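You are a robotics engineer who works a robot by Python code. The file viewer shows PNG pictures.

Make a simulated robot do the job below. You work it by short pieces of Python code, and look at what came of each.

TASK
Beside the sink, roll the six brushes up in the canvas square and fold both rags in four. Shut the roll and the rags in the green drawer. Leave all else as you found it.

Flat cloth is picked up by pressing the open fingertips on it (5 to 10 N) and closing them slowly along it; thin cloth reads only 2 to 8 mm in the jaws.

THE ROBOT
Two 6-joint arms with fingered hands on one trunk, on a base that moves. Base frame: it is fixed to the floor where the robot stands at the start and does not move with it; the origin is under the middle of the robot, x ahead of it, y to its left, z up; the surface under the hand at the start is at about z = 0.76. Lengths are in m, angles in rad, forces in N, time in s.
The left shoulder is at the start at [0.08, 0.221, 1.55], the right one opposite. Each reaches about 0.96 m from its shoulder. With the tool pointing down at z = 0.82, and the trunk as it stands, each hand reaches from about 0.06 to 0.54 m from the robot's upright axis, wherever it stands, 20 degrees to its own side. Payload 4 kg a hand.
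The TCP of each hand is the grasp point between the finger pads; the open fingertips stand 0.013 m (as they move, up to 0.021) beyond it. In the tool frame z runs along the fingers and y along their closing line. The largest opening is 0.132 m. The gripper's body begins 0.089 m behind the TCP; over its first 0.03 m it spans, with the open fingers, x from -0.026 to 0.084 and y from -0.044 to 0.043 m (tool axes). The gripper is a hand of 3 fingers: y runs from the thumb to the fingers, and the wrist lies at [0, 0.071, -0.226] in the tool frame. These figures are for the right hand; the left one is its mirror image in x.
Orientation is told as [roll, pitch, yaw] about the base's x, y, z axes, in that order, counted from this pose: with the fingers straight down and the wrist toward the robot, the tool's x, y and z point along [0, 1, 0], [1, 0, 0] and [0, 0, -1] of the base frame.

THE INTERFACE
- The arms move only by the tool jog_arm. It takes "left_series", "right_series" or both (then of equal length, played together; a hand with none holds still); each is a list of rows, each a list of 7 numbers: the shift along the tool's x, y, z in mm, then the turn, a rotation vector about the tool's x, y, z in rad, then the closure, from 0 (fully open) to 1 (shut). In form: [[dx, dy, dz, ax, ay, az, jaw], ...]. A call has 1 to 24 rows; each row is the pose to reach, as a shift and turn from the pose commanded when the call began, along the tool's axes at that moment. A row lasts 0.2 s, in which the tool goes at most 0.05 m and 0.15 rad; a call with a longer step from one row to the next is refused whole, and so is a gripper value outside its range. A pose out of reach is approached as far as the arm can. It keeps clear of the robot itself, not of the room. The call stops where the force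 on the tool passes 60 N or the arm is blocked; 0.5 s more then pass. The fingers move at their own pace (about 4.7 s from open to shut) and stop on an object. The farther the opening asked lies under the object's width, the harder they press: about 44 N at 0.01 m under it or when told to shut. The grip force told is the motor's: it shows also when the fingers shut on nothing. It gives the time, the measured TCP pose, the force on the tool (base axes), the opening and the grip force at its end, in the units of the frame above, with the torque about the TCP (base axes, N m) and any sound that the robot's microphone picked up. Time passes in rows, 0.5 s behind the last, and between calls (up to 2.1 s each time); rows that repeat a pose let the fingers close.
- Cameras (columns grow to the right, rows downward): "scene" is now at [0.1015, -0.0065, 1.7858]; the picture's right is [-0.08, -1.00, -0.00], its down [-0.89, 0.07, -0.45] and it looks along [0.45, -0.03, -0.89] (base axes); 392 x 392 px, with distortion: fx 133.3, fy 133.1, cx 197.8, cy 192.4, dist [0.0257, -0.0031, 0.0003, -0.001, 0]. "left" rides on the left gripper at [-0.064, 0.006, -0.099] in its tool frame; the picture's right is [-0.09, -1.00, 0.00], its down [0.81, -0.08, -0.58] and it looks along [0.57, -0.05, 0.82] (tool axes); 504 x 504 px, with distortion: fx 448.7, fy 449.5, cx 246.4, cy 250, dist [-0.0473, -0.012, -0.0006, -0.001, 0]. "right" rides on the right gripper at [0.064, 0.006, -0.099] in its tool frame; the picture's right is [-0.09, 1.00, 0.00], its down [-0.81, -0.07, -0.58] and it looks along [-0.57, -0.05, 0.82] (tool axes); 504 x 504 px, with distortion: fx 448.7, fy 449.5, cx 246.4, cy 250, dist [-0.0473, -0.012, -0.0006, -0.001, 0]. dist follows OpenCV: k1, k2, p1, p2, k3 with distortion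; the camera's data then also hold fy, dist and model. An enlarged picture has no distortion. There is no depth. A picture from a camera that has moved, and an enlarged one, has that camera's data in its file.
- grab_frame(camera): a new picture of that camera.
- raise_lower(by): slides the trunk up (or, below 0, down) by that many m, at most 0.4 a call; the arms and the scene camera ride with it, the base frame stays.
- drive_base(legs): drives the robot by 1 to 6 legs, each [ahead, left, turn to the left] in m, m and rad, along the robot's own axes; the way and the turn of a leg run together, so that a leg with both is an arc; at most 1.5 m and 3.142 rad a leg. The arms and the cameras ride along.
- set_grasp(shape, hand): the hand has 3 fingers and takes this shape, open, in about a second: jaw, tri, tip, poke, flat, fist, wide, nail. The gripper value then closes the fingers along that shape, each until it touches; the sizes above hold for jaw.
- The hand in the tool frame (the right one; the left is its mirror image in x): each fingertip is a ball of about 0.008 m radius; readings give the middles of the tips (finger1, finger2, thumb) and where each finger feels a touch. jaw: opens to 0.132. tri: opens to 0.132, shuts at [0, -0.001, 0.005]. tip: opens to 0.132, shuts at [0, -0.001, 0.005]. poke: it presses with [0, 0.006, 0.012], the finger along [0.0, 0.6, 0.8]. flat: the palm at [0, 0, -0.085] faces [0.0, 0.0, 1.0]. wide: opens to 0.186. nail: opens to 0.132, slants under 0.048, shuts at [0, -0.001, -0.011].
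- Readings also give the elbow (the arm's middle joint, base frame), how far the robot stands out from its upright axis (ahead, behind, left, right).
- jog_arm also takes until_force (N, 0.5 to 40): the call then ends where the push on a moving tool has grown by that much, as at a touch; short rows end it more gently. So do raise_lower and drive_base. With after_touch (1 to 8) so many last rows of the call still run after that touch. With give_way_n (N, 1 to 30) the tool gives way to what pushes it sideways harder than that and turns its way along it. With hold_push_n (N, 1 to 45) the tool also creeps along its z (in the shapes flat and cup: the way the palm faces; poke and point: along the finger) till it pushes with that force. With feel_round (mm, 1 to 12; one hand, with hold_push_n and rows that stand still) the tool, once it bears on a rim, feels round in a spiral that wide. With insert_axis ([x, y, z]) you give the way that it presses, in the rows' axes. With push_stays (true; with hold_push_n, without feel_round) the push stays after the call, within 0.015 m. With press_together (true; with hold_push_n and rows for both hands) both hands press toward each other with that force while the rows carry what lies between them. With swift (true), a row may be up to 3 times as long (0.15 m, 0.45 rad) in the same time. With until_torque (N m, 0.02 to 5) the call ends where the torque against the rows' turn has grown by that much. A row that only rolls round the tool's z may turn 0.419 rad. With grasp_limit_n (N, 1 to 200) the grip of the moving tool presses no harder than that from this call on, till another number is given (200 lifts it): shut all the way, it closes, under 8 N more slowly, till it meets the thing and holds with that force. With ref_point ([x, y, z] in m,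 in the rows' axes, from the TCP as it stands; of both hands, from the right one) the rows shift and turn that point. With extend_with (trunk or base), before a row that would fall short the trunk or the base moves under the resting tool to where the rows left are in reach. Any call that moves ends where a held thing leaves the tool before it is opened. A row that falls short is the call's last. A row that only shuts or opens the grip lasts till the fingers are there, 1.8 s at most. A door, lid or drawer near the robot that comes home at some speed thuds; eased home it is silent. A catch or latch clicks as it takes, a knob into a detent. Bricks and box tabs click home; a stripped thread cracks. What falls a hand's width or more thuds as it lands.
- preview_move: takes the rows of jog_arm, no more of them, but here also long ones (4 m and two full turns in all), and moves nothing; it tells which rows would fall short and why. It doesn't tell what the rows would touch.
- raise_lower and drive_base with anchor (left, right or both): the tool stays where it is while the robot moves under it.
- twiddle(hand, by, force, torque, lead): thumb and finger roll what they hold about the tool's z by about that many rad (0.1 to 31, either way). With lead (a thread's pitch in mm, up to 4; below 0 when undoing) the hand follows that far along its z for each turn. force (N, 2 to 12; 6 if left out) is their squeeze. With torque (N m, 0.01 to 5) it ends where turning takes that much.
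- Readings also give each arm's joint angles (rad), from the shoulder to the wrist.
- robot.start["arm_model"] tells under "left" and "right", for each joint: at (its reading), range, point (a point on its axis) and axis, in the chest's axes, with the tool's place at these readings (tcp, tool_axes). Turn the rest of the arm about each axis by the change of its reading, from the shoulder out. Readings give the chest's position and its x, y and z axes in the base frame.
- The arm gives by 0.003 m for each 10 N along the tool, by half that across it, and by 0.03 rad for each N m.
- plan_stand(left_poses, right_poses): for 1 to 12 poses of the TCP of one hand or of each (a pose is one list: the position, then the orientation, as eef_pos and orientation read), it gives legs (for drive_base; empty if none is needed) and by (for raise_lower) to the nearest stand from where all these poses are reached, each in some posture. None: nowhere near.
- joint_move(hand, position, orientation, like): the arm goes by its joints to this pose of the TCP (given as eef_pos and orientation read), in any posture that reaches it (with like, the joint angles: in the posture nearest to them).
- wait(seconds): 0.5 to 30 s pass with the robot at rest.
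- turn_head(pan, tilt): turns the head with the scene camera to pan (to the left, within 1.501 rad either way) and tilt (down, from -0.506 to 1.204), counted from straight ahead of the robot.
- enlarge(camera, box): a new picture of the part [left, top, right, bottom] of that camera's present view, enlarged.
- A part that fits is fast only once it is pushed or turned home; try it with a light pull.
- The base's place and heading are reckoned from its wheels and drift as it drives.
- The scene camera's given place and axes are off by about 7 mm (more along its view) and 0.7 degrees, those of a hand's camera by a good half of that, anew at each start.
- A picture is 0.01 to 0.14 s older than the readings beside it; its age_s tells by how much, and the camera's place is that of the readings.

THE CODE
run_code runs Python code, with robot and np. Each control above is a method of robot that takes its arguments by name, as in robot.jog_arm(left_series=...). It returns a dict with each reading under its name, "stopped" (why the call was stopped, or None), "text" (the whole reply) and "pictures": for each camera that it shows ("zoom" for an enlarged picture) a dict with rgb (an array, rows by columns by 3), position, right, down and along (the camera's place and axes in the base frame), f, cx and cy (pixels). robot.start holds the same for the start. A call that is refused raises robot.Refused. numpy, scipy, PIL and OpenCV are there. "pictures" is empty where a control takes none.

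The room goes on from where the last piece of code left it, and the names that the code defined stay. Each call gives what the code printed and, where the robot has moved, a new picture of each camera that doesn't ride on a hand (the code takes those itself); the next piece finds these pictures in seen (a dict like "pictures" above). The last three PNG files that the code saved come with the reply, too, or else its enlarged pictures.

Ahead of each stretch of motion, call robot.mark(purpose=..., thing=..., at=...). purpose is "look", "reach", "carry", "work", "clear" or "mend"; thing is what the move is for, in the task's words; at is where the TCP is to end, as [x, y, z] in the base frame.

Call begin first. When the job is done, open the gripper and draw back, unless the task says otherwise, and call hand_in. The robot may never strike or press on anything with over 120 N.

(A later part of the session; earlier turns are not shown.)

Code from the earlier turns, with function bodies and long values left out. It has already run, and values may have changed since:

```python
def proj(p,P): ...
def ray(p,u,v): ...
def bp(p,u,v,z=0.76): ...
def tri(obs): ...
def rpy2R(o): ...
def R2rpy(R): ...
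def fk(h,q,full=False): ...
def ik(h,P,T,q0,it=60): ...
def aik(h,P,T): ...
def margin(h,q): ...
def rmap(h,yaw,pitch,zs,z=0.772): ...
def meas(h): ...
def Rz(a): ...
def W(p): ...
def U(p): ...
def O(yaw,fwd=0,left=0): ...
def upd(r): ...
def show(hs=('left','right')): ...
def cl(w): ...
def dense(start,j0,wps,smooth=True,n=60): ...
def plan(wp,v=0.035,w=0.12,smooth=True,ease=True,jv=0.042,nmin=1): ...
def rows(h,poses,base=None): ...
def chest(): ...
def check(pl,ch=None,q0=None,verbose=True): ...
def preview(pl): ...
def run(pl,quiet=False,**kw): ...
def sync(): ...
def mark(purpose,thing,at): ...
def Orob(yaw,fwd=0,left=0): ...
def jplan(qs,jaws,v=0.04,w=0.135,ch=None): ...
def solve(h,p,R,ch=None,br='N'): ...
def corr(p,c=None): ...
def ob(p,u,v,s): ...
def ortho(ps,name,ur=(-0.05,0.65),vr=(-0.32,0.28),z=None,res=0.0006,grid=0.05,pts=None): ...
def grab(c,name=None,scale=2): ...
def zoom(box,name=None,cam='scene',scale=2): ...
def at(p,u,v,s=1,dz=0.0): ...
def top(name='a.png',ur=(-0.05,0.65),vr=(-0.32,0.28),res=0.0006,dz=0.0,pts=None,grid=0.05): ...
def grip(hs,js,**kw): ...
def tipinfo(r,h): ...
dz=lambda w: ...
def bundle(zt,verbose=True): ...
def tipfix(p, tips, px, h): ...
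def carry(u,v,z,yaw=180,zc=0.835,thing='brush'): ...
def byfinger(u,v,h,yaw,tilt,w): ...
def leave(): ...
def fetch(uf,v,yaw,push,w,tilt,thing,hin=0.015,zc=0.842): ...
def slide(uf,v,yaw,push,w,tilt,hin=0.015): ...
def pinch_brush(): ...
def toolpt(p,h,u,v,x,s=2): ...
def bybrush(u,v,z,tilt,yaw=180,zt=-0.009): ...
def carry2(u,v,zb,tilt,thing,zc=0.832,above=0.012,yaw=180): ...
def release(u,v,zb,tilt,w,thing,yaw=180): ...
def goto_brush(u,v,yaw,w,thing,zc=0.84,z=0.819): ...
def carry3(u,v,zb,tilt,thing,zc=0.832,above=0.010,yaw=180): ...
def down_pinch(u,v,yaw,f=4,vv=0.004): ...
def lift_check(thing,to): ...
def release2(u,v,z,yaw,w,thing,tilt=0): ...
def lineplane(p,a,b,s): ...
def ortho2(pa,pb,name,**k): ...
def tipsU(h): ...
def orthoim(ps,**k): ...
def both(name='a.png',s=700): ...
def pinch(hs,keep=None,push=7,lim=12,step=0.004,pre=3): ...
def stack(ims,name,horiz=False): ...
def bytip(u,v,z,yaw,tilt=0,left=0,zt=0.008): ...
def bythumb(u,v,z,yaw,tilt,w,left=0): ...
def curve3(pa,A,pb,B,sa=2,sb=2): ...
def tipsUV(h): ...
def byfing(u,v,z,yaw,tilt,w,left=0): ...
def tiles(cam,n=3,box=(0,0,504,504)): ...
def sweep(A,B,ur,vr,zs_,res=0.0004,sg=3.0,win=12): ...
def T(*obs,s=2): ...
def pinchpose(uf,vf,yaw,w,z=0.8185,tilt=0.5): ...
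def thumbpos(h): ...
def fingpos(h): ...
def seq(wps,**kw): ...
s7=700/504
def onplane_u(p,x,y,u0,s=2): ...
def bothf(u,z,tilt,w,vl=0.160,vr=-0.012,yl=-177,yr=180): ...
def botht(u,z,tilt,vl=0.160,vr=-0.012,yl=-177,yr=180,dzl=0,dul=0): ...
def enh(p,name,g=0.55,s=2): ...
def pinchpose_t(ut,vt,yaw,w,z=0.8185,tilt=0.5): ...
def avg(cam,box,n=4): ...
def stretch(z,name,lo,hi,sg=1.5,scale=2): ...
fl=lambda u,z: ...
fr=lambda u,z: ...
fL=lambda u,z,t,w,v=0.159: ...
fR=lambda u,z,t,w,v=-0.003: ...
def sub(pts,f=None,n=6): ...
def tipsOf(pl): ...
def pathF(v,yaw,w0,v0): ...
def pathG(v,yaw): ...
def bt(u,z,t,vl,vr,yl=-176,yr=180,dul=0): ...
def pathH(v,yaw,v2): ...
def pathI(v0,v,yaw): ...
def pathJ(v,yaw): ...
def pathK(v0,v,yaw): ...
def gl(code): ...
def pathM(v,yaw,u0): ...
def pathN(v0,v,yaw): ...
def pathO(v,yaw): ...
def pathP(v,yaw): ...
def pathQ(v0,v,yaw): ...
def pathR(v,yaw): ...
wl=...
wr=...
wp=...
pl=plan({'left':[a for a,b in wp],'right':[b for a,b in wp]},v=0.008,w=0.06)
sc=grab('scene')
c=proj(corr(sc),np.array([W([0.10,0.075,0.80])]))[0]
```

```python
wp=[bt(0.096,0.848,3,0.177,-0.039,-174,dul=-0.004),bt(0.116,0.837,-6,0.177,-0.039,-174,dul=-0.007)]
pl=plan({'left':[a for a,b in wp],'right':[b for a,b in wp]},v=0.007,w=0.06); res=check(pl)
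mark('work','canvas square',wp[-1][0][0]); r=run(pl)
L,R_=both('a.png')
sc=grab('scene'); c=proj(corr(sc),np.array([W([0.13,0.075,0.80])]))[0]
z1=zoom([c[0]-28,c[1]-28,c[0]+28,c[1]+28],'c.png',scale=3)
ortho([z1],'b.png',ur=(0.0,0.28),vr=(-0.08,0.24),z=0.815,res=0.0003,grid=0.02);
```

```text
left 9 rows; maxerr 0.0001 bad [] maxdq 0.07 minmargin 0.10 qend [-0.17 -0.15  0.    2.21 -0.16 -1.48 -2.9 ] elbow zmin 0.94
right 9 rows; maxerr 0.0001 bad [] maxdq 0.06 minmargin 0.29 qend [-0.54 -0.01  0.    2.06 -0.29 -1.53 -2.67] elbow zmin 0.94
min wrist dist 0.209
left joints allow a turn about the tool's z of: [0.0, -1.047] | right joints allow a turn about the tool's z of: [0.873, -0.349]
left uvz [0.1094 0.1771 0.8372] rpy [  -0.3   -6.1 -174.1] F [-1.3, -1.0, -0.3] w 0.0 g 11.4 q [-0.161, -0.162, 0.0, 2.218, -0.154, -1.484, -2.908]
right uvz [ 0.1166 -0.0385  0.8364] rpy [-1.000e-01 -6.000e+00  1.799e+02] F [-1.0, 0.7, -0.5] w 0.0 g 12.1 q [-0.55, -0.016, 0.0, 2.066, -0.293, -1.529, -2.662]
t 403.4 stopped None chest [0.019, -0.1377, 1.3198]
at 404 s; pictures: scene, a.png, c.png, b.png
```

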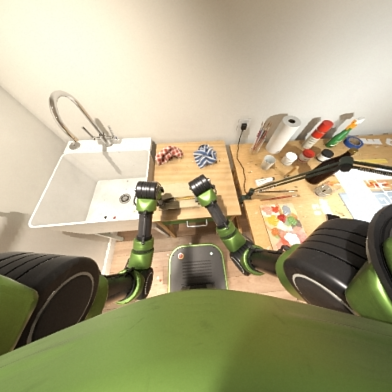

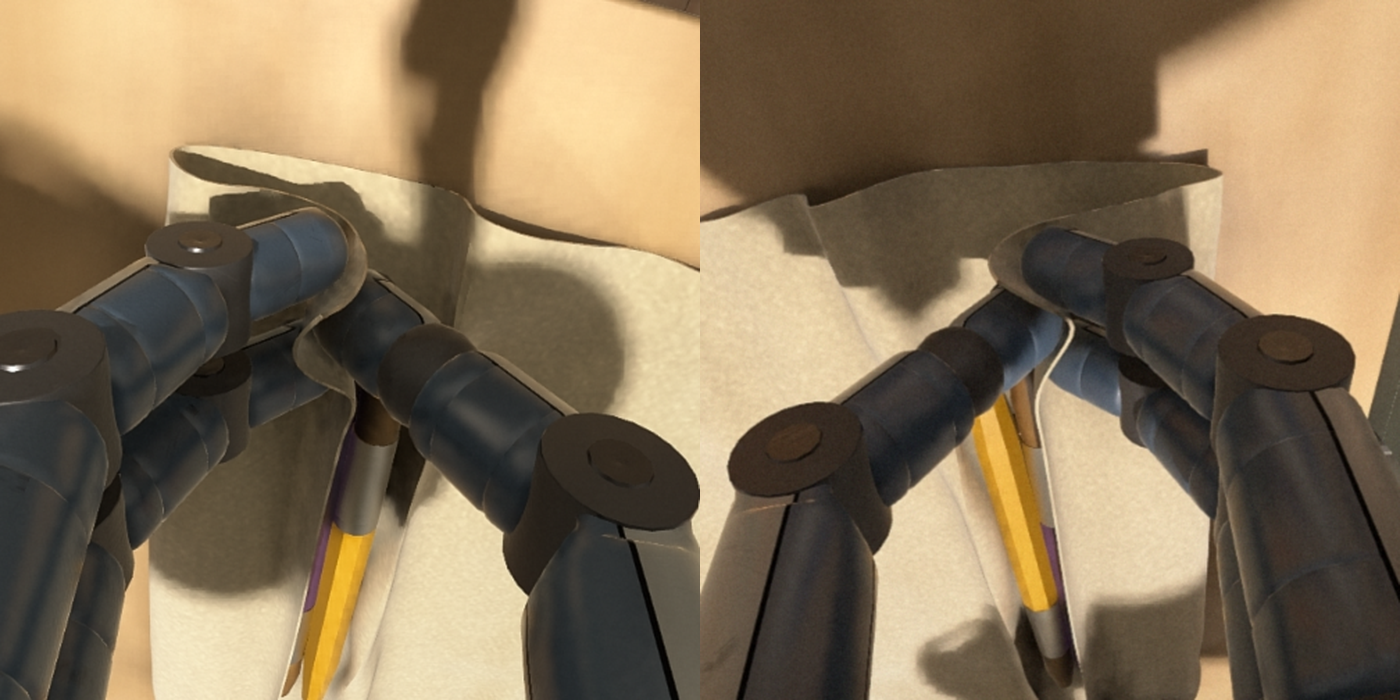

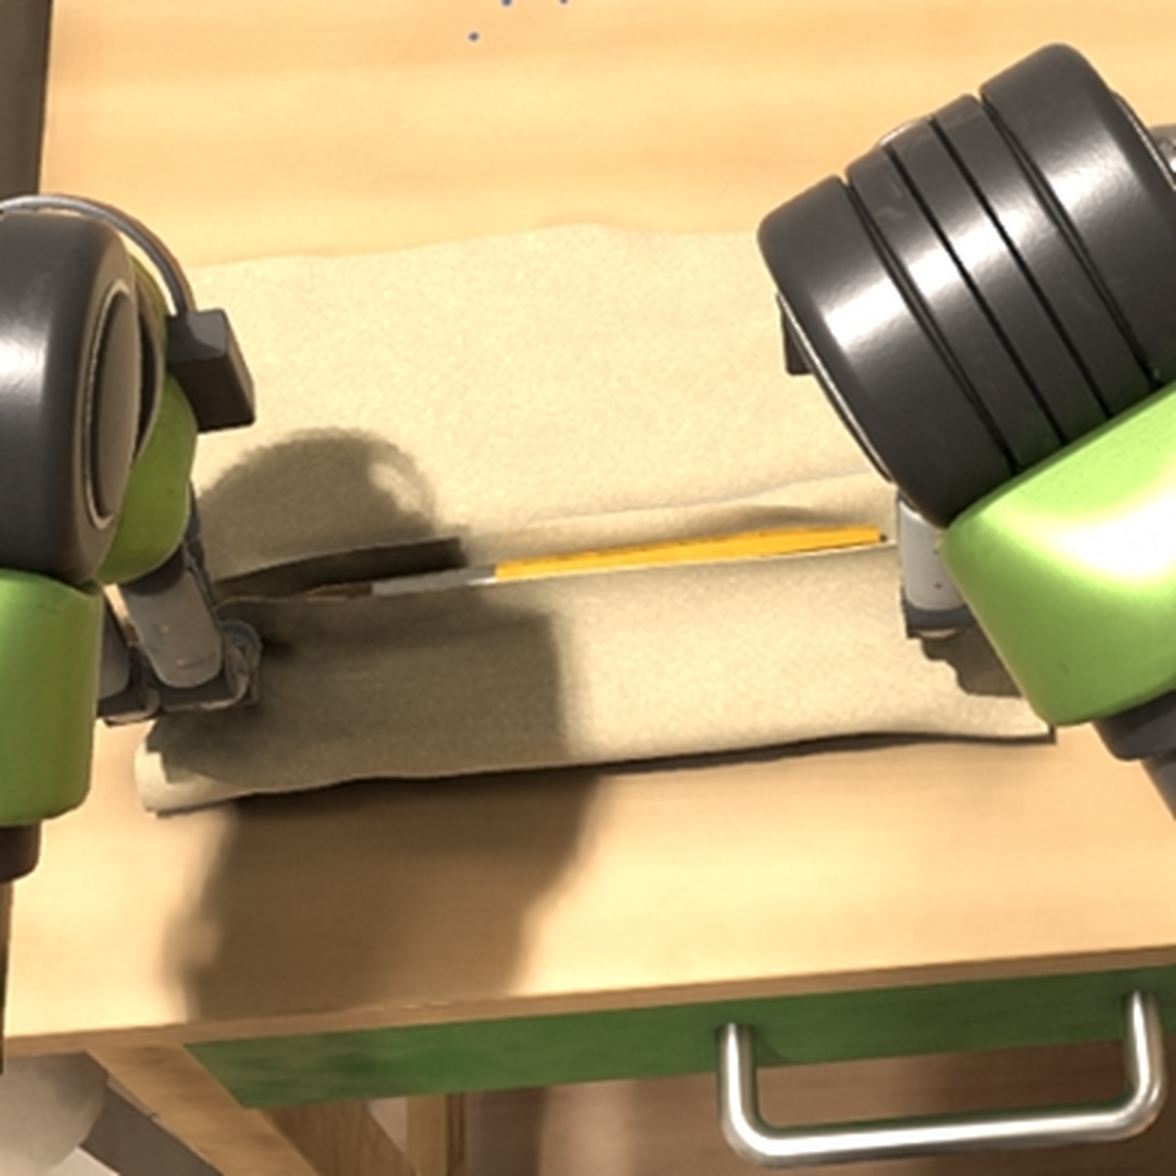

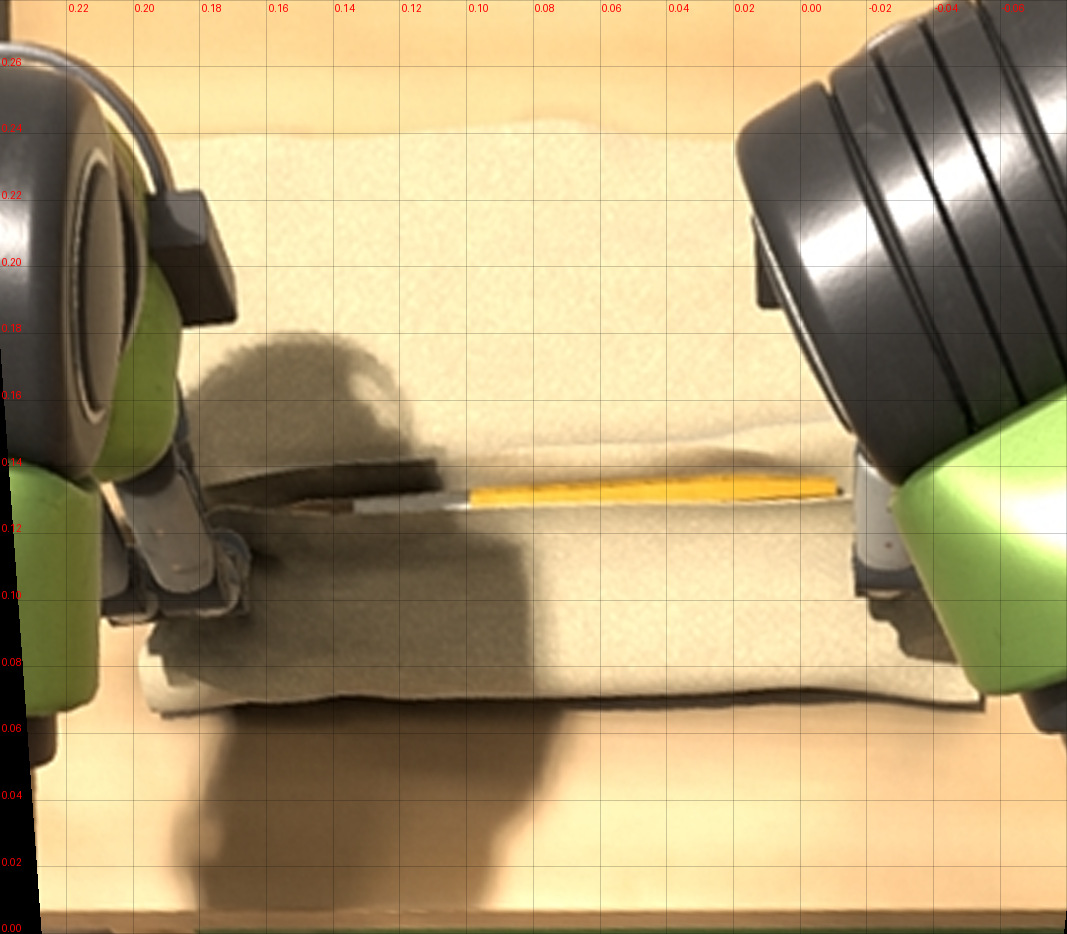

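```python
fl0,fr0=fingpos('left'),fingpos('right'); print(fl0,fr0)
def pathS(f,yaw):
    u,v,z=f
    return sub([(u,v,z,yaw,-6,0.0),(u,v,z-0.002,yaw,0,0.020),(u+0.008,v,0.8285,yaw,5,0.030),(u+0.030,v,0.828,yaw,6,0.031),(u+0.050,v,0.840,yaw,4,0.031)],n=3)
wl=pathS(fl0,-174); wr=pathS(fr0,180)
mark('clear','canvas square',wl[-1][0])
pl=plan({'left':wl,'right':wr},v=0.010,w=0.07); check(pl); r=run(pl)
L,R_=both('a.png')
sc=grab('scene'); c=proj(corr(sc),np.array([W([0.13,0.075,0.80])]))[0]
z1=zoom([c[0]-28,c[1]-28,c[0]+28,c[1]+28])
ortho([z1],'b.png',ur=(0.0,0.28),vr=(-0.08,0.24),z=0.815,res=0.0003,grid=0.02);
```

```text
[0.10056477 0.17616377 0.83285904] [ 0.10752118 -0.039       0.83286362]
left 11 rows; maxerr 0.0002 bad [] maxdq 0.06 minmargin 0.10 qend [-0.15 -0.09  0.    2.14 -0.18 -1.3  -2.9 ] elbow zmin 0.94
right 11 rows; maxerr 0.0002 bad [] maxdq 0.05 minmargin 0.32 qend [-0.51  0.04  0.    1.99 -0.35 -1.35 -2.68] elbow zmin 0.94
min wrist dist 0.209
left joints allow a turn about the tool's z of: [0.0, -1.396] | right joints allow a turn about the tool's z of: [1.222, -0.175]
left uvz [0.1742 0.1789 0.8462] rpy [   0.2    3.9 -174.2] F [-0.1, 1.1, -0.4] w 0.0301 g 0.0 q [-0.148, -0.098, 0.0, 2.149, -0.18, -1.304, -2.906]
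right uvz [ 0.1814 -0.0386  0.8456] rpy [1.0e-01 3.7e+00 1.8e+02] F [-0.7, 0.3, -0.3] w 0.031 g 0.0 q [-0.515, 0.04, 0.0, 1.998, -0.356, -1.356, -2.679]
t 406.8 stopped None chest [0.0195, -0.1376, 1.3198]
at 407 s; pictures: scene, a.png, b.png
```

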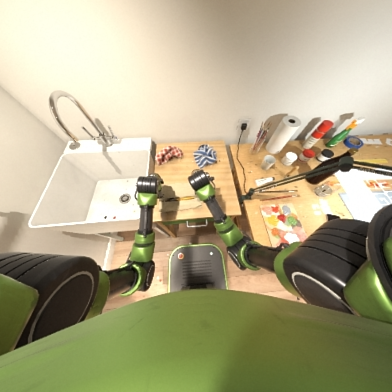

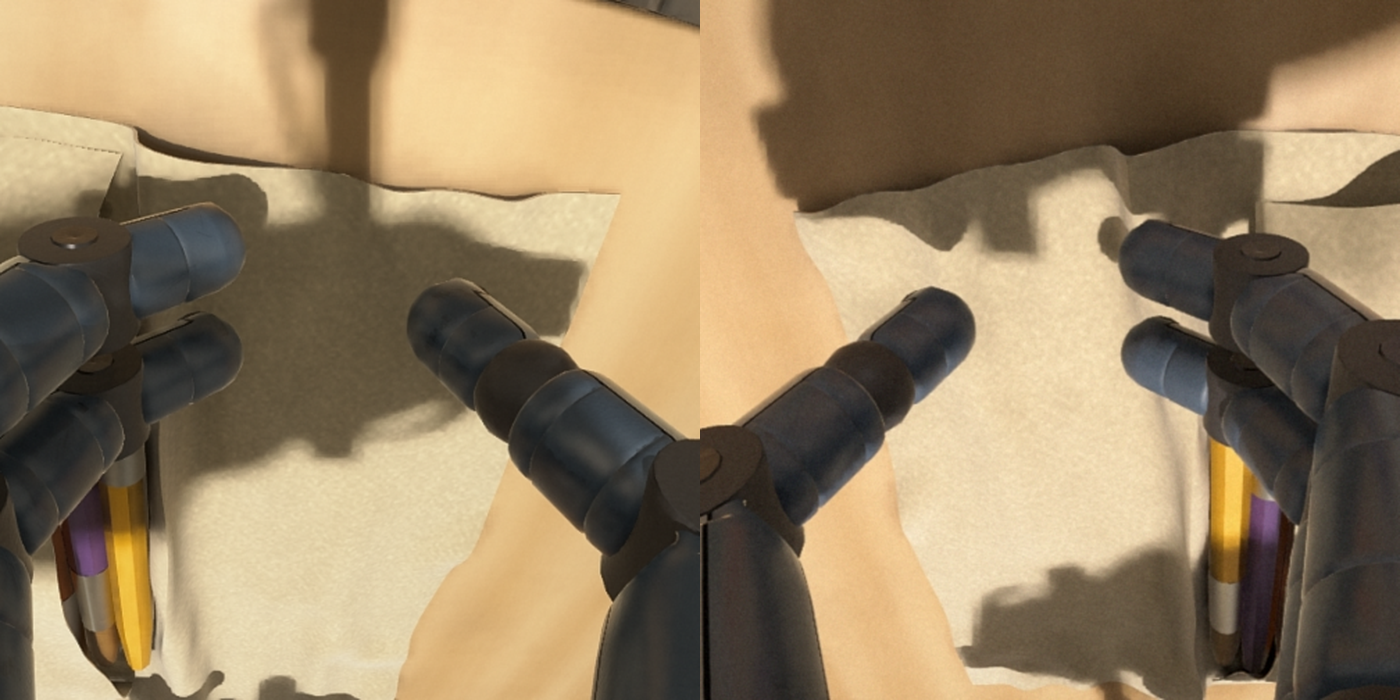

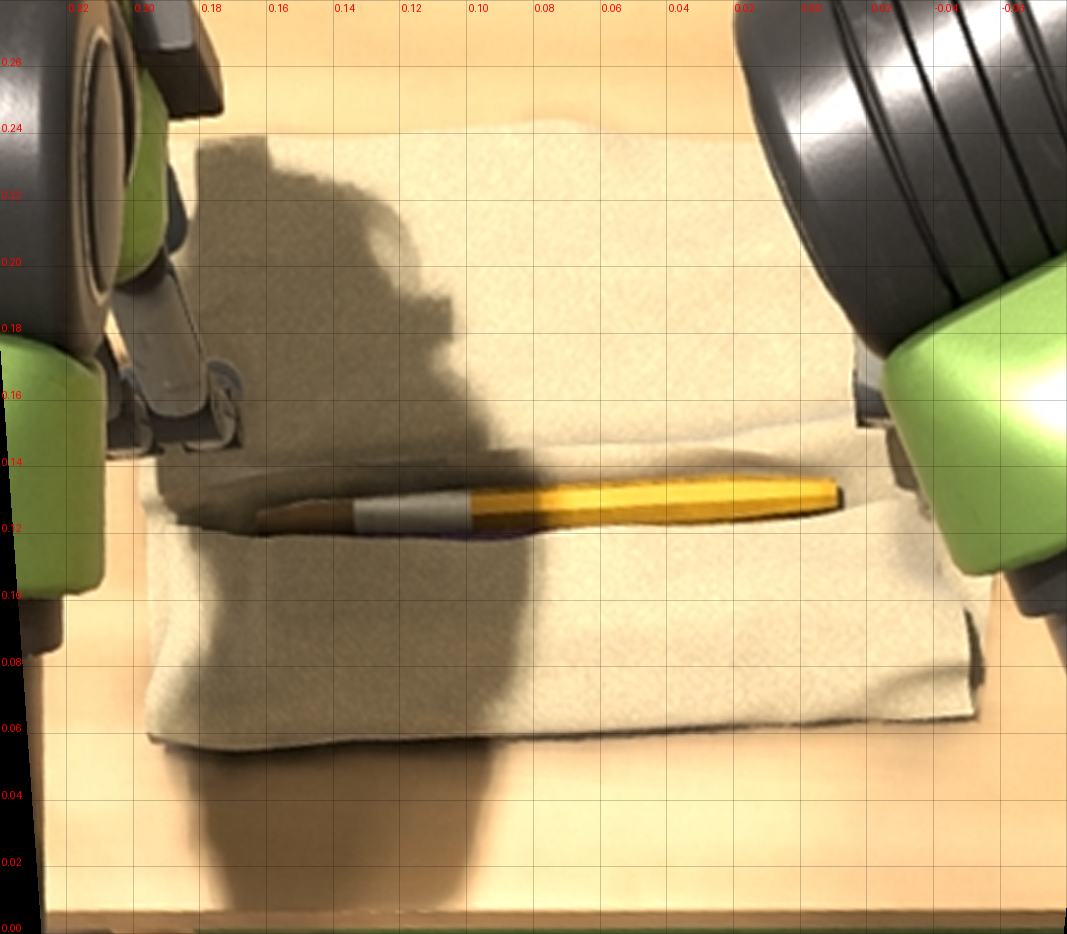

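```python
zl=zoom([0,330,174,504],'a.png',cam='left'); zr=zoom([330,330,504,504],'b.png',cam='right')
z1=zoom([c[0]-22,c[1]-22,c[0]+22,c[1]+22],'c.png',scale=3)
for n,P_,p in [('Lcorner',L,(620,193)),('L1',L,(585,270)),('L2',L,(565,340)),('L3',L,(510,460)),('Lside',L,(500,197)),('Lside2',L,(400,188)),('Rcorner',R_,(95,212)),('R1',R_,(110,255)),('R2',R_,(130,290)),('R3',R_,(150,345)),('Rside',R_,(225,188)),('Rside2',R_,(320,165))]:
    print(n,p,np.round(at(P_,*p,s7,0.001),4))
```

```text
Lcorner (620, 193) [0.2473 0.2002 0.801 ]
L1 (585, 270) [0.2475 0.1781 0.801 ]
L2 (565, 340) [0.2513 0.1557 0.801 ]
L3 (510, 460) [0.2526 0.1069 0.801 ]
Lside (500, 197) [0.2171 0.1935 0.801 ]
Lside2 (400, 188) [0.1921 0.1912 0.801 ]
Rcorner (95, 212) [ 0.2511 -0.0499  0.801 ]
R1 (110, 255) [ 0.251 -0.037  0.801]
R2 (130, 290) [ 0.2485 -0.0255  0.801 ]
R3 (150, 345) [ 0.2481 -0.0059  0.801 ]
Rside (225, 188) [ 0.214  -0.0537  0.801 ]
Rside2 (320, 165) [ 0.1887 -0.0578  0.801 ]
at 407 s; pictures: a.png, b.png, c.png
```

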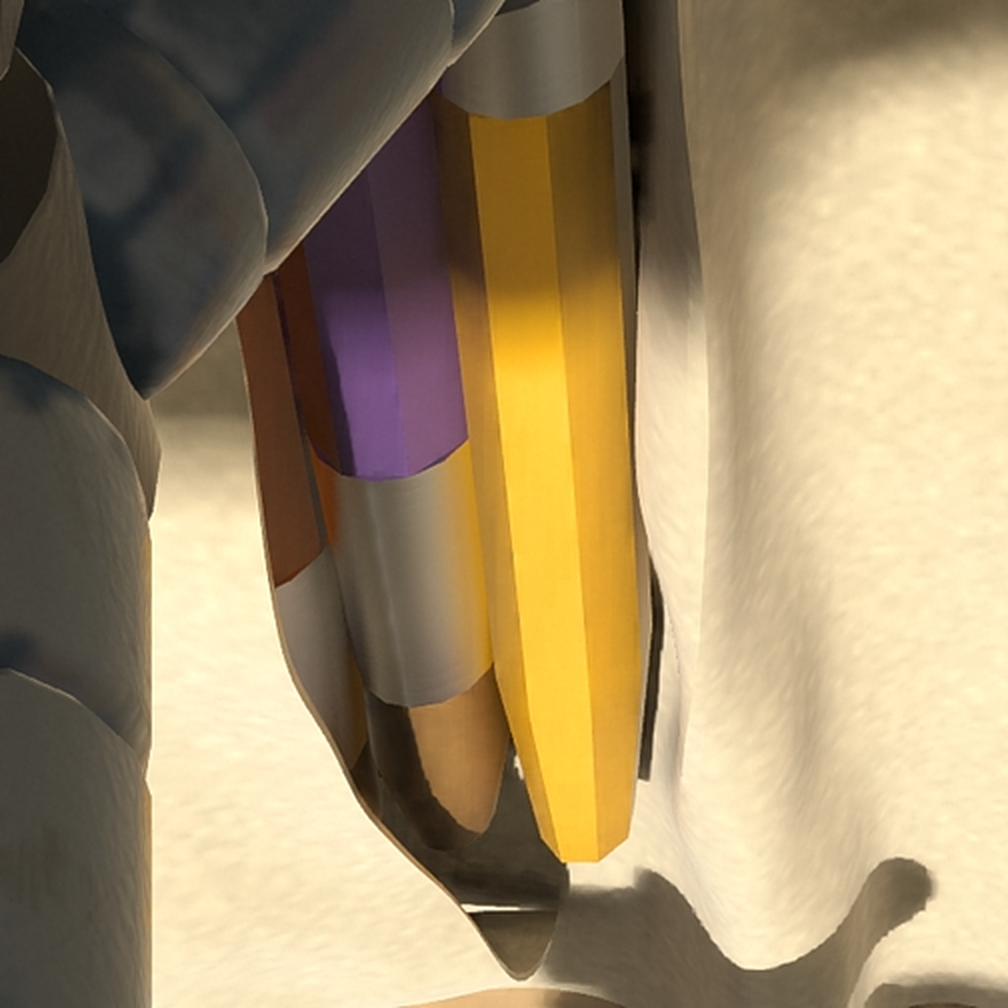

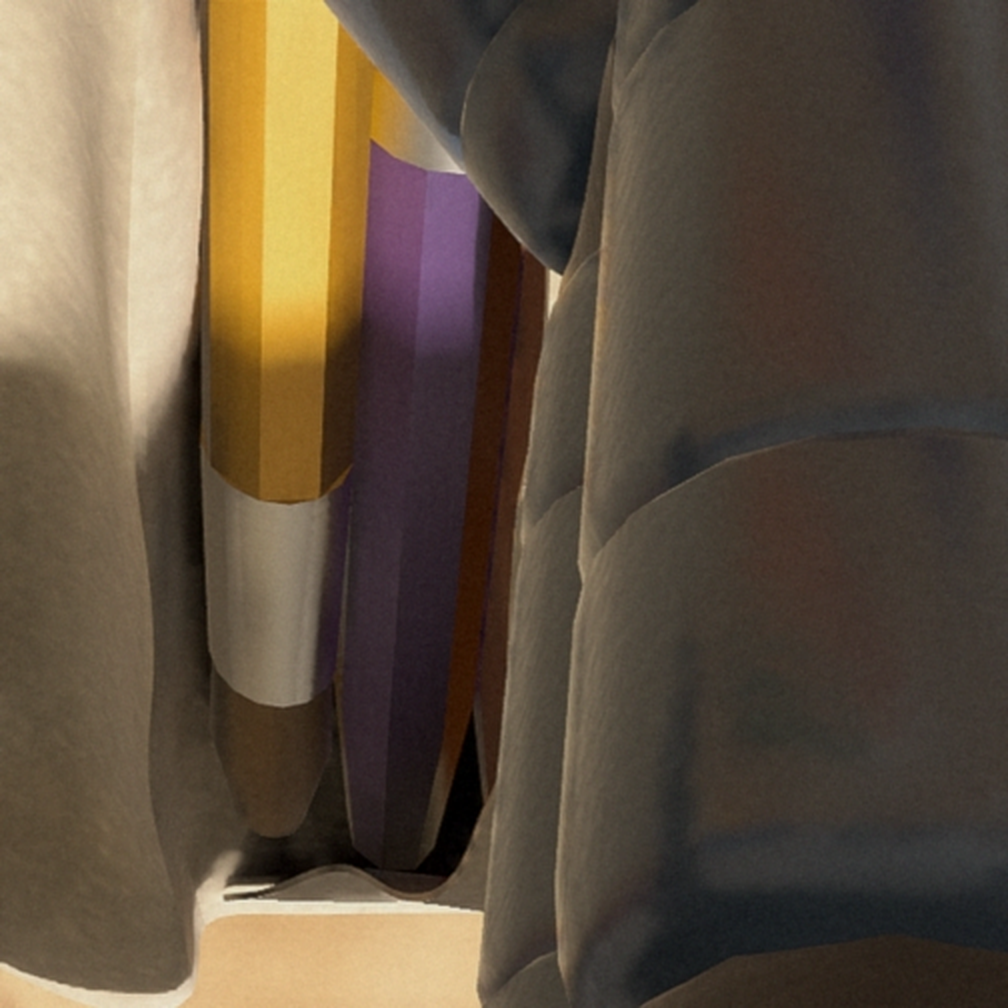

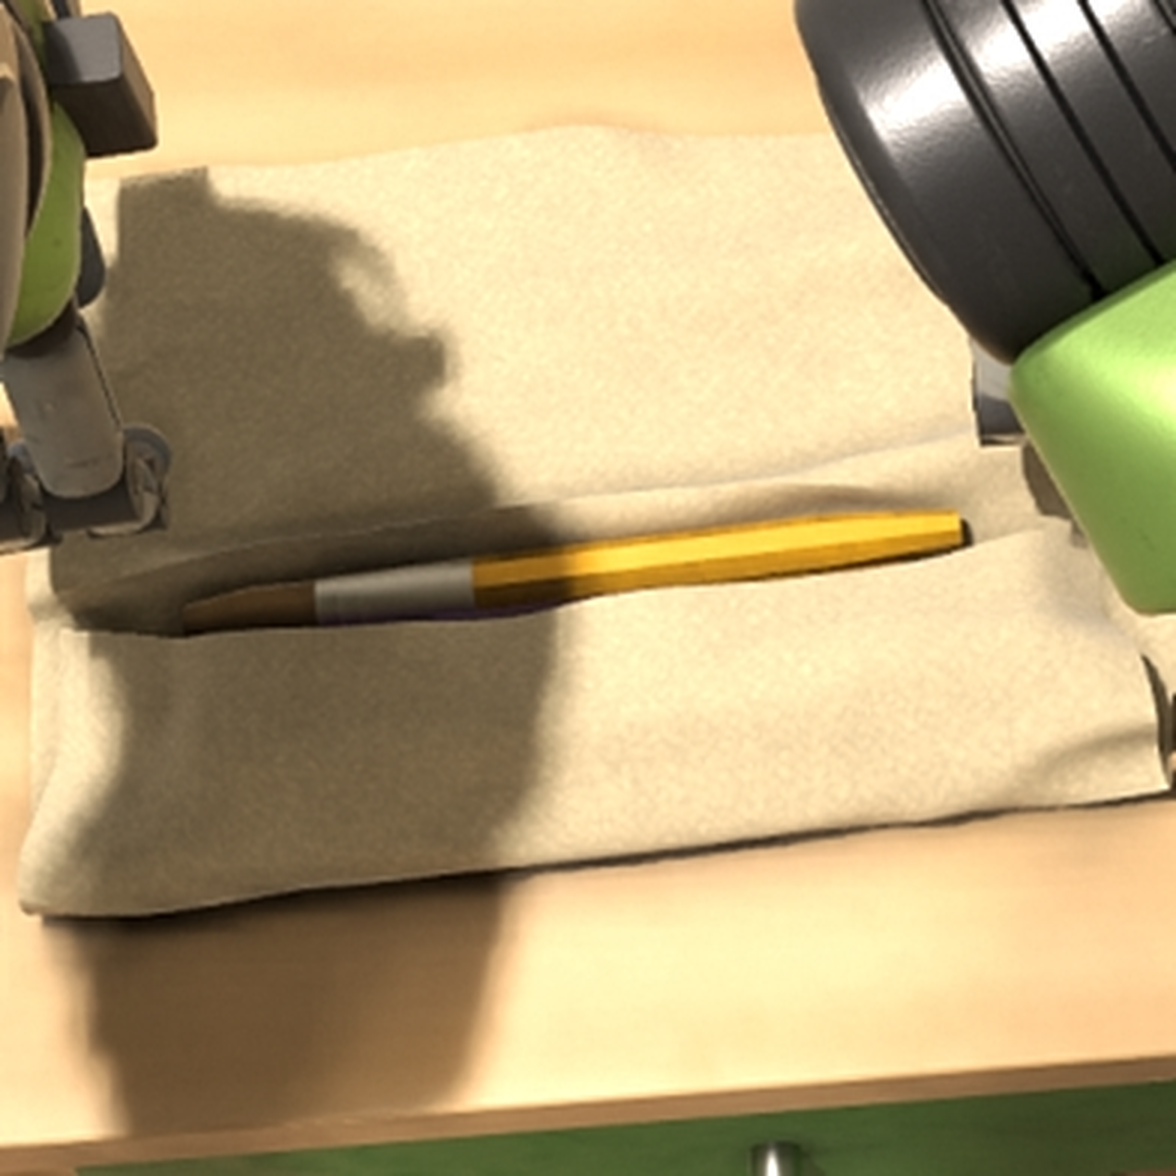

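```python
Sl=[(60,630),(180,637),(320,624),(500,615),(600,597),(760,580),(900,563),(1040,530)]
curve3(zl,[(240,330),(258,480),(275,600),(295,680),(360,790),(450,895)],z1,Sl,sa=2,sb=3)
print('yellow end',T((zl,582,850),(z1,965*2/3,528*2/3)),'ferrule',T((zl,540,117),(z1,473*2/3,582*2/3)))
print('purple ferrule', T((zl,395,478),(zr,430,172)))
```

```text
(240, 330) [([0.1143, 0.0836, 0.8271], [535.0, 609.0], np.float64(0.0))]
(258, 480) [([0.1152, 0.0686, 0.8288], [603.0, 597.0], np.float64(0.1))]
(275, 600) [([0.1157, 0.0538, 0.829], [670.0, 590.0], np.float64(0.4))]
(295, 680) [([0.1164, 0.0415, 0.8283], [726.0, 584.0], np.float64(0.1))]
(360, 790) [([0.1195, 0.0174, 0.824], [836.0, 571.0], np.float64(0.0))]
(450, 895) [([0.1253, -0.0112, 0.8184], [964.0, 548.0], np.float64(0.3))]
yellow end (array([ 0.1348, -0.0124,  0.8122]), [[-7.7, -5.4], [0.5, -2.7]]) ferrule (array([0.1298, 0.0974, 0.8157]), [[-17.2, -12.8], [1.7, -4.3]])
purple ferrule (array([0.121 , 0.0507, 0.816 ]), [[-0.8, 0.2], [-0.8, -0.0]])
at 407 s; pictures: none, as the robot has not moved
```

```python
PL=pinchpose_t(0.2445,0.173,-175,0.030); PR=pinchpose_t(0.2445,-0.029,180,0.030)
mark('reach','canvas square',PL[0])
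up=lambda P,d:(P[0]+np.array([0,0,d]),P[1],P[2])
pl=plan({'left':[up(PL,0.016),PL],'right':[up(PR,0.016),PR]},v=0.018); check(pl); r=run(pl)
r=pinch(['left','right'],keep={'left':-1,'right':-1},push=9,lim=12,step=0.0035)
L,R_=both('a.png')
sc=grab('scene'); c=proj(corr(sc),np.array([W([0.15,0.075,0.80])]))[0]
z1=zoom([c[0]-28,c[1]-28,c[0]+28,c[1]+28])
ortho([z1],'b.png',ur=(0.0,0.28),vr=(-0.08,0.24),z=0.815,res=0.0003,grid=0.02);
```

```text
left 5 rows; maxerr 0.0002 bad [] maxdq 0.06 minmargin 0.08 qend [-0.14  0.04  0.    1.92 -0.16 -1.28 -2.92] elbow zmin 0.94
right 5 rows; maxerr 0.0002 bad [] maxdq 0.06 minmargin 0.30 qend [-0.47  0.15  0.    1.78 -0.31 -1.3  -2.69] elbow zmin 0.95
min wrist dist 0.194
left joints allow a turn about the tool's z of: [0.0, -1.396] | right joints allow a turn about the tool's z of: [1.396, -0.175]
left uvz [0.2207 0.171  0.8185] rpy [-1.000e-01  5.000e-01 -1.751e+02] F [-1.0, 0.2, 0.2] w 0.0301 g 0.0 q [-0.141, 0.037, 0.0, 1.934, -0.157, -1.279, -2.92]
right uvz [ 0.2211 -0.0289  0.8173] rpy [  0.    0.4 179.9] F [-0.3, 0.1, 0.0] w 0.031 g 0.0 q [-0.475, 0.15, 0.0, 1.792, -0.309, -1.304, -2.688]
t 408.7 stopped None chest [0.02, -0.1375, 1.3198]
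left joints allow a turn about the tool's z of: [0.0, -1.571] | right joints allow a turn about the tool's z of: [1.396, -0.175]
left uvz [0.2373 0.1721 0.8121] rpy [-1.000e-01  5.000e-01 -1.751e+02] F [-2.9, -0.5, 8.9] w 0.009 g 11.5 q [-0.131, 0.077, 0.0, 1.862, -0.152, -1.248, -2.925]
right uvz [ 0.237  -0.0285  0.8115] rpy [ -0.2   0.5 179.9] F [-2.4, 1.3, 8.7] w 0.0086 g 12.1 q [-0.456, 0.185, 0.0, 1.724, -0.3, -1.267, -2.693]
t 411.9 stopped None chest [0.0173, -0.1382, 1.3199]
left tips z-ZT [0.01, 0.0102, 0.0111] tool [[-0.0117, 0.0067, 0.0021], [0.0122, 0.0065, 0.0018], [-0.0008, -0.0066, 0.0011]] touch None meanF [-2.93, -1.13, 9.2]
right tips z-ZT [0.0097, 0.0098, 0.0112] tool [[0.0114, 0.0064, 0.0017], [-0.0121, 0.0073, 0.0017], [0.001, -0.0062, 0.0004]] touch None meanF [-3.01, 1.0, 8.49]
at 412 s; pictures: scene, a.png, b.png
```

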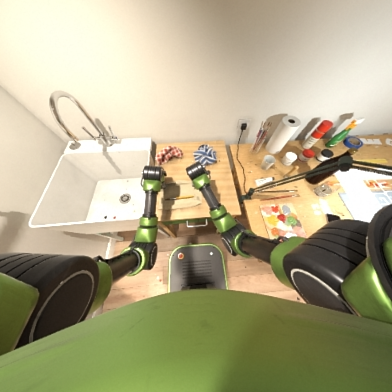

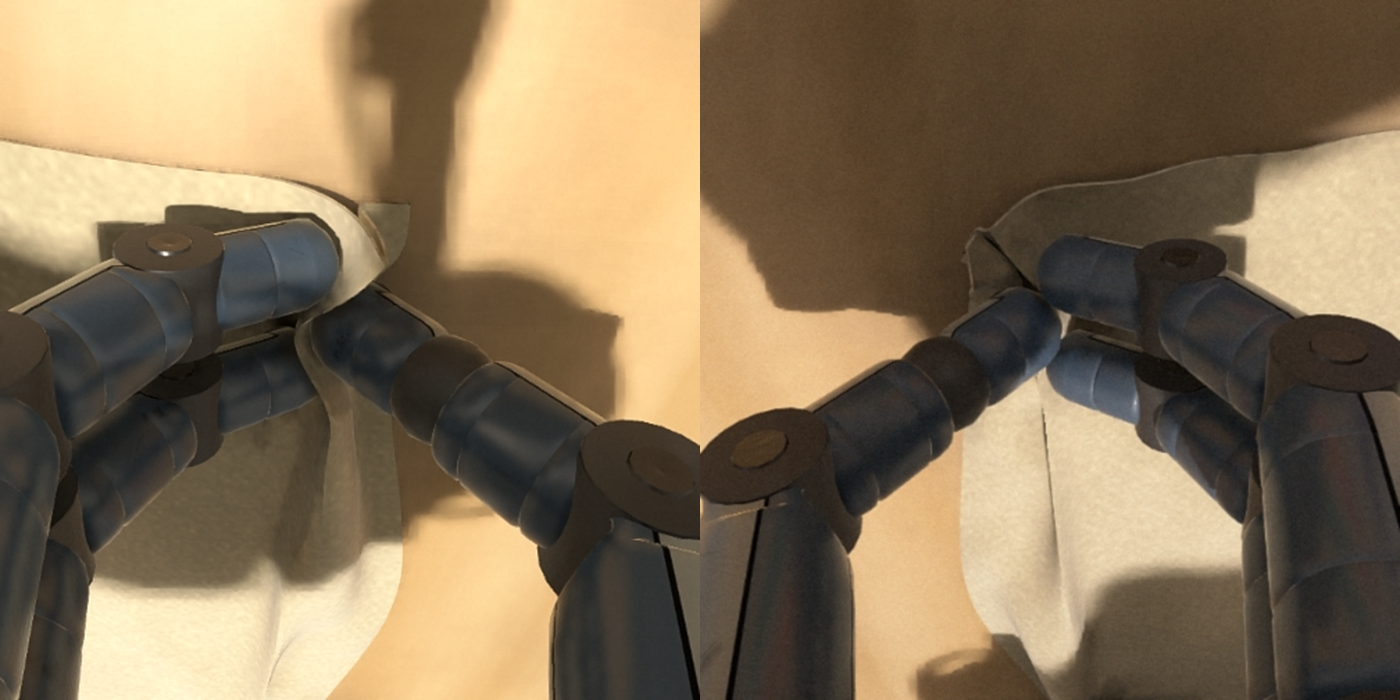

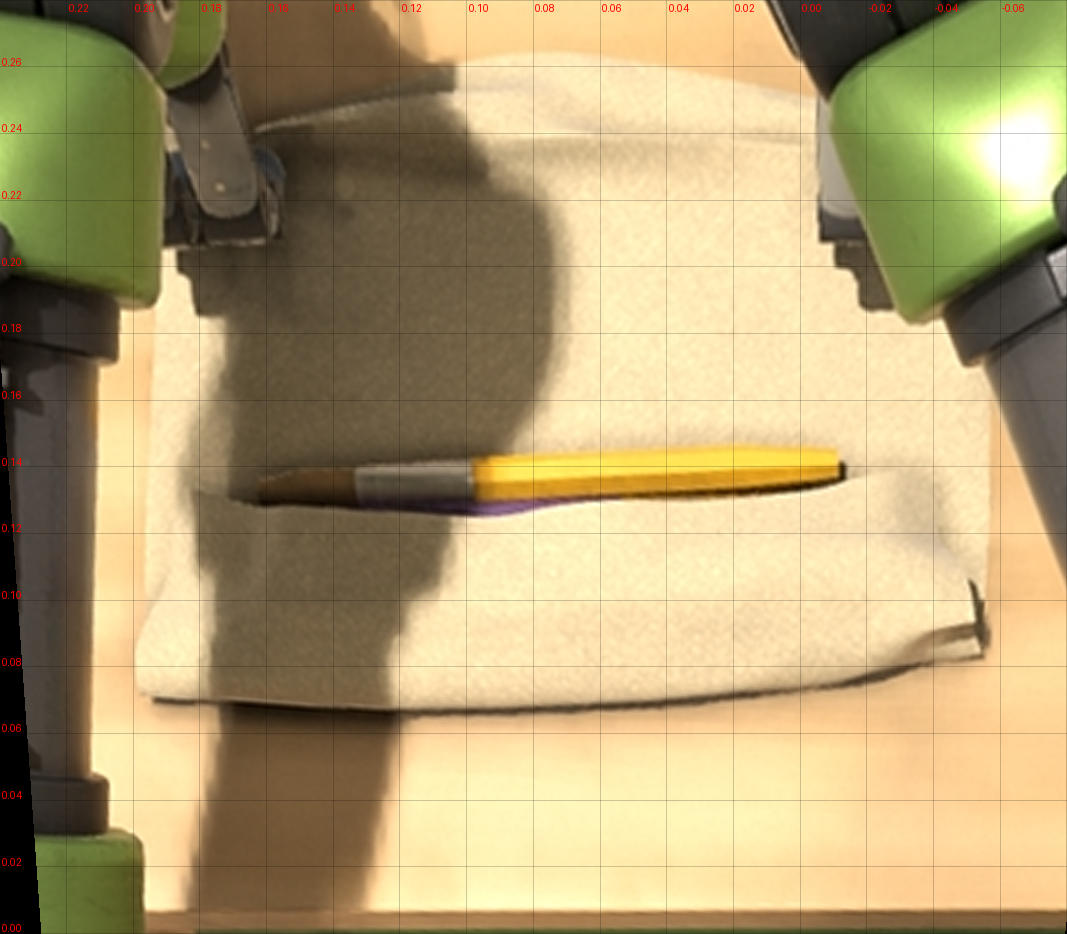

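```python
wp=[bt(0.248,0.826,1,0.172,-0.029,-175),bt(0.257,0.843,2,0.172,-0.030,-175),bt(0.235,0.870,4,0.172,-0.031,-175),bt(0.195,0.892,7,0.172,-0.031,-175),bt(0.150,0.899,11,0.172,-0.031,-174.5),bt(0.120,0.900,15,0.172,-0.031,-174.5),bt(0.100,0.897,18,0.172,-0.031,-174.5)]
pl=plan({'left':[a for a,b in wp],'right':[b for a,b in wp]},v=0.012,w=0.06); res=check(pl)
mark('work','canvas square',wp[-1][0][0]); r=run(pl)
L,R_=both('a.png')
sc=grab('scene'); c=proj(corr(sc),np.array([W([0.12,0.075,0.80])]))[0]
z1=zoom([c[0]-28,c[1]-28,c[0]+28,c[1]+28])
ortho([z1],'b.png',ur=(0.0,0.28),vr=(-0.08,0.24),z=0.815,res=0.0003,grid=0.02);
```

```text
left 20 rows; maxerr 0.0002 bad [] maxdq 0.06 minmargin 0.07 qend [-0.27 -0.41  0.    2.47 -0.33 -1.11 -2.77] elbow zmin 0.94
right 20 rows; maxerr 0.0002 bad [] maxdq 0.05 minmargin 0.25 qend [-0.76 -0.2   0.    2.31 -0.65 -1.32 -2.49] elbow zmin 0.94
min wrist dist 0.195
left joints allow a turn about the tool's z of: [0.175, -1.396] | right joints allow a turn about the tool's z of: [1.047, -0.349]
left uvz [0.1001 0.1719 0.8963] rpy [   1.9   17.9 -174.4] F [0.7, -1.0, -0.1] w 0.0045 g 12.3 q [-0.267, -0.421, 0.0, 2.48, -0.323, -1.096, -2.766]
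right uvz [ 0.1009 -0.0311  0.8961] rpy [  0.2  17.8 179.8] F [-0.7, 2.5, 0.0] w 0.0038 g 11.9 q [-0.777, -0.199, 0.0, 2.314, -0.658, -1.328, -2.478]
t 416.4 stopped None chest [0.0181, -0.1379, 1.3198]
at 416 s; pictures: scene, a.png, b.png
```

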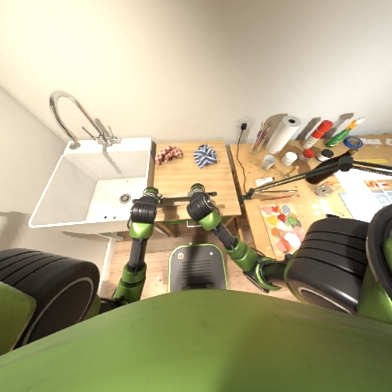

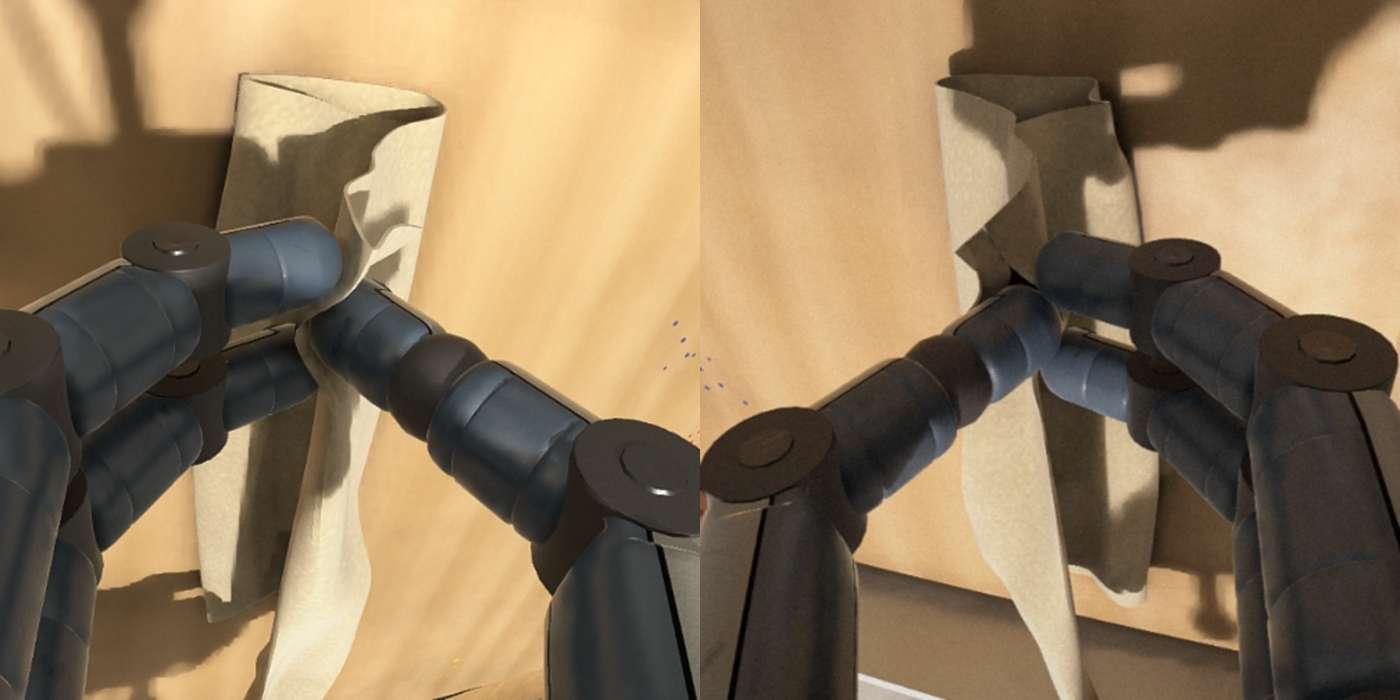

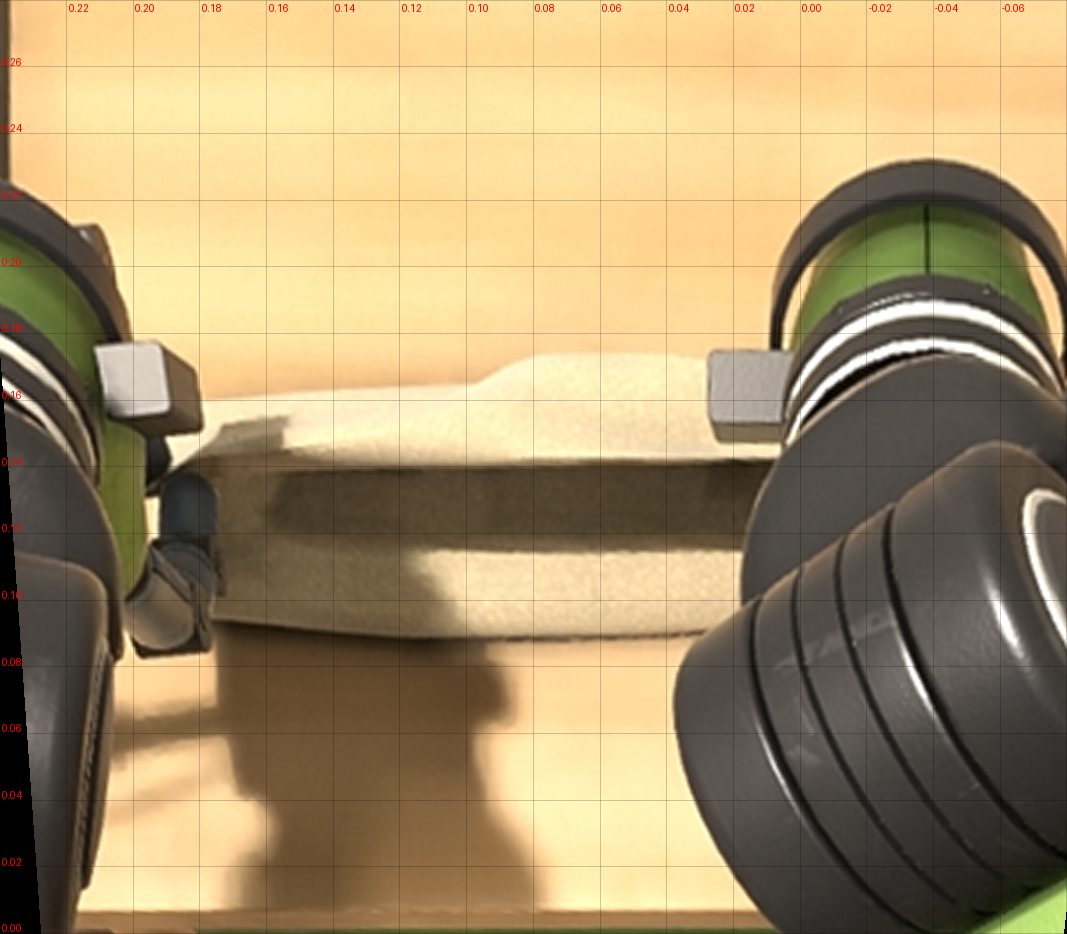

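```python
zl=zoom([150,30,340,220],'a.png',cam='left'); zr=zoom([150,30,340,220],'b.png',cam='right')
for n,P_,p in [('Lnear',L,(239,82)),('Lfar',L,(446,110)),('Lfar2',L,(415,290)),('Lnear2',L,(195,480)),('Rfar',R_,(236,86)),('Rnear',R_,(412,110)),('Rnear2',R_,(458,460)),('Rfar2',R_,(255,280))]:
    print(n,p,[np.round(at(P_,*p,s7,dz),4) for dz in (0.005,0.012)])
```

```text
Lnear (239, 82) [array([0.0987, 0.1914, 0.805 ]), array([0.0973, 0.193 , 0.812 ])]
Lfar (446, 110) [array([0.1653, 0.191 , 0.805 ]), array([0.1612, 0.1926, 0.812 ])]
Lfar2 (415, 290) [array([0.1735, 0.1241, 0.805 ]), array([0.1691, 0.1284, 0.812 ])]
Lnear2 (195, 480) [array([0.0967, 0.0304, 0.805 ]), array([0.0953, 0.0383, 0.812 ])]
Rfar (236, 86) [array([ 0.1648, -0.0592,  0.805 ]), array([ 0.161 , -0.0607,  0.812 ])]
Rnear (412, 110) [array([ 0.1065, -0.0503,  0.805 ]), array([ 0.1048, -0.0522,  0.812 ])]
Rnear2 (458, 460) [array([0.092, 0.096, 0.805]), array([0.0909, 0.0888, 0.812 ])]
Rfar2 (255, 280) [array([0.1724, 0.0138, 0.805 ]), array([0.1683, 0.0096, 0.812 ])]
at 416 s; pictures: a.png, b.png
```

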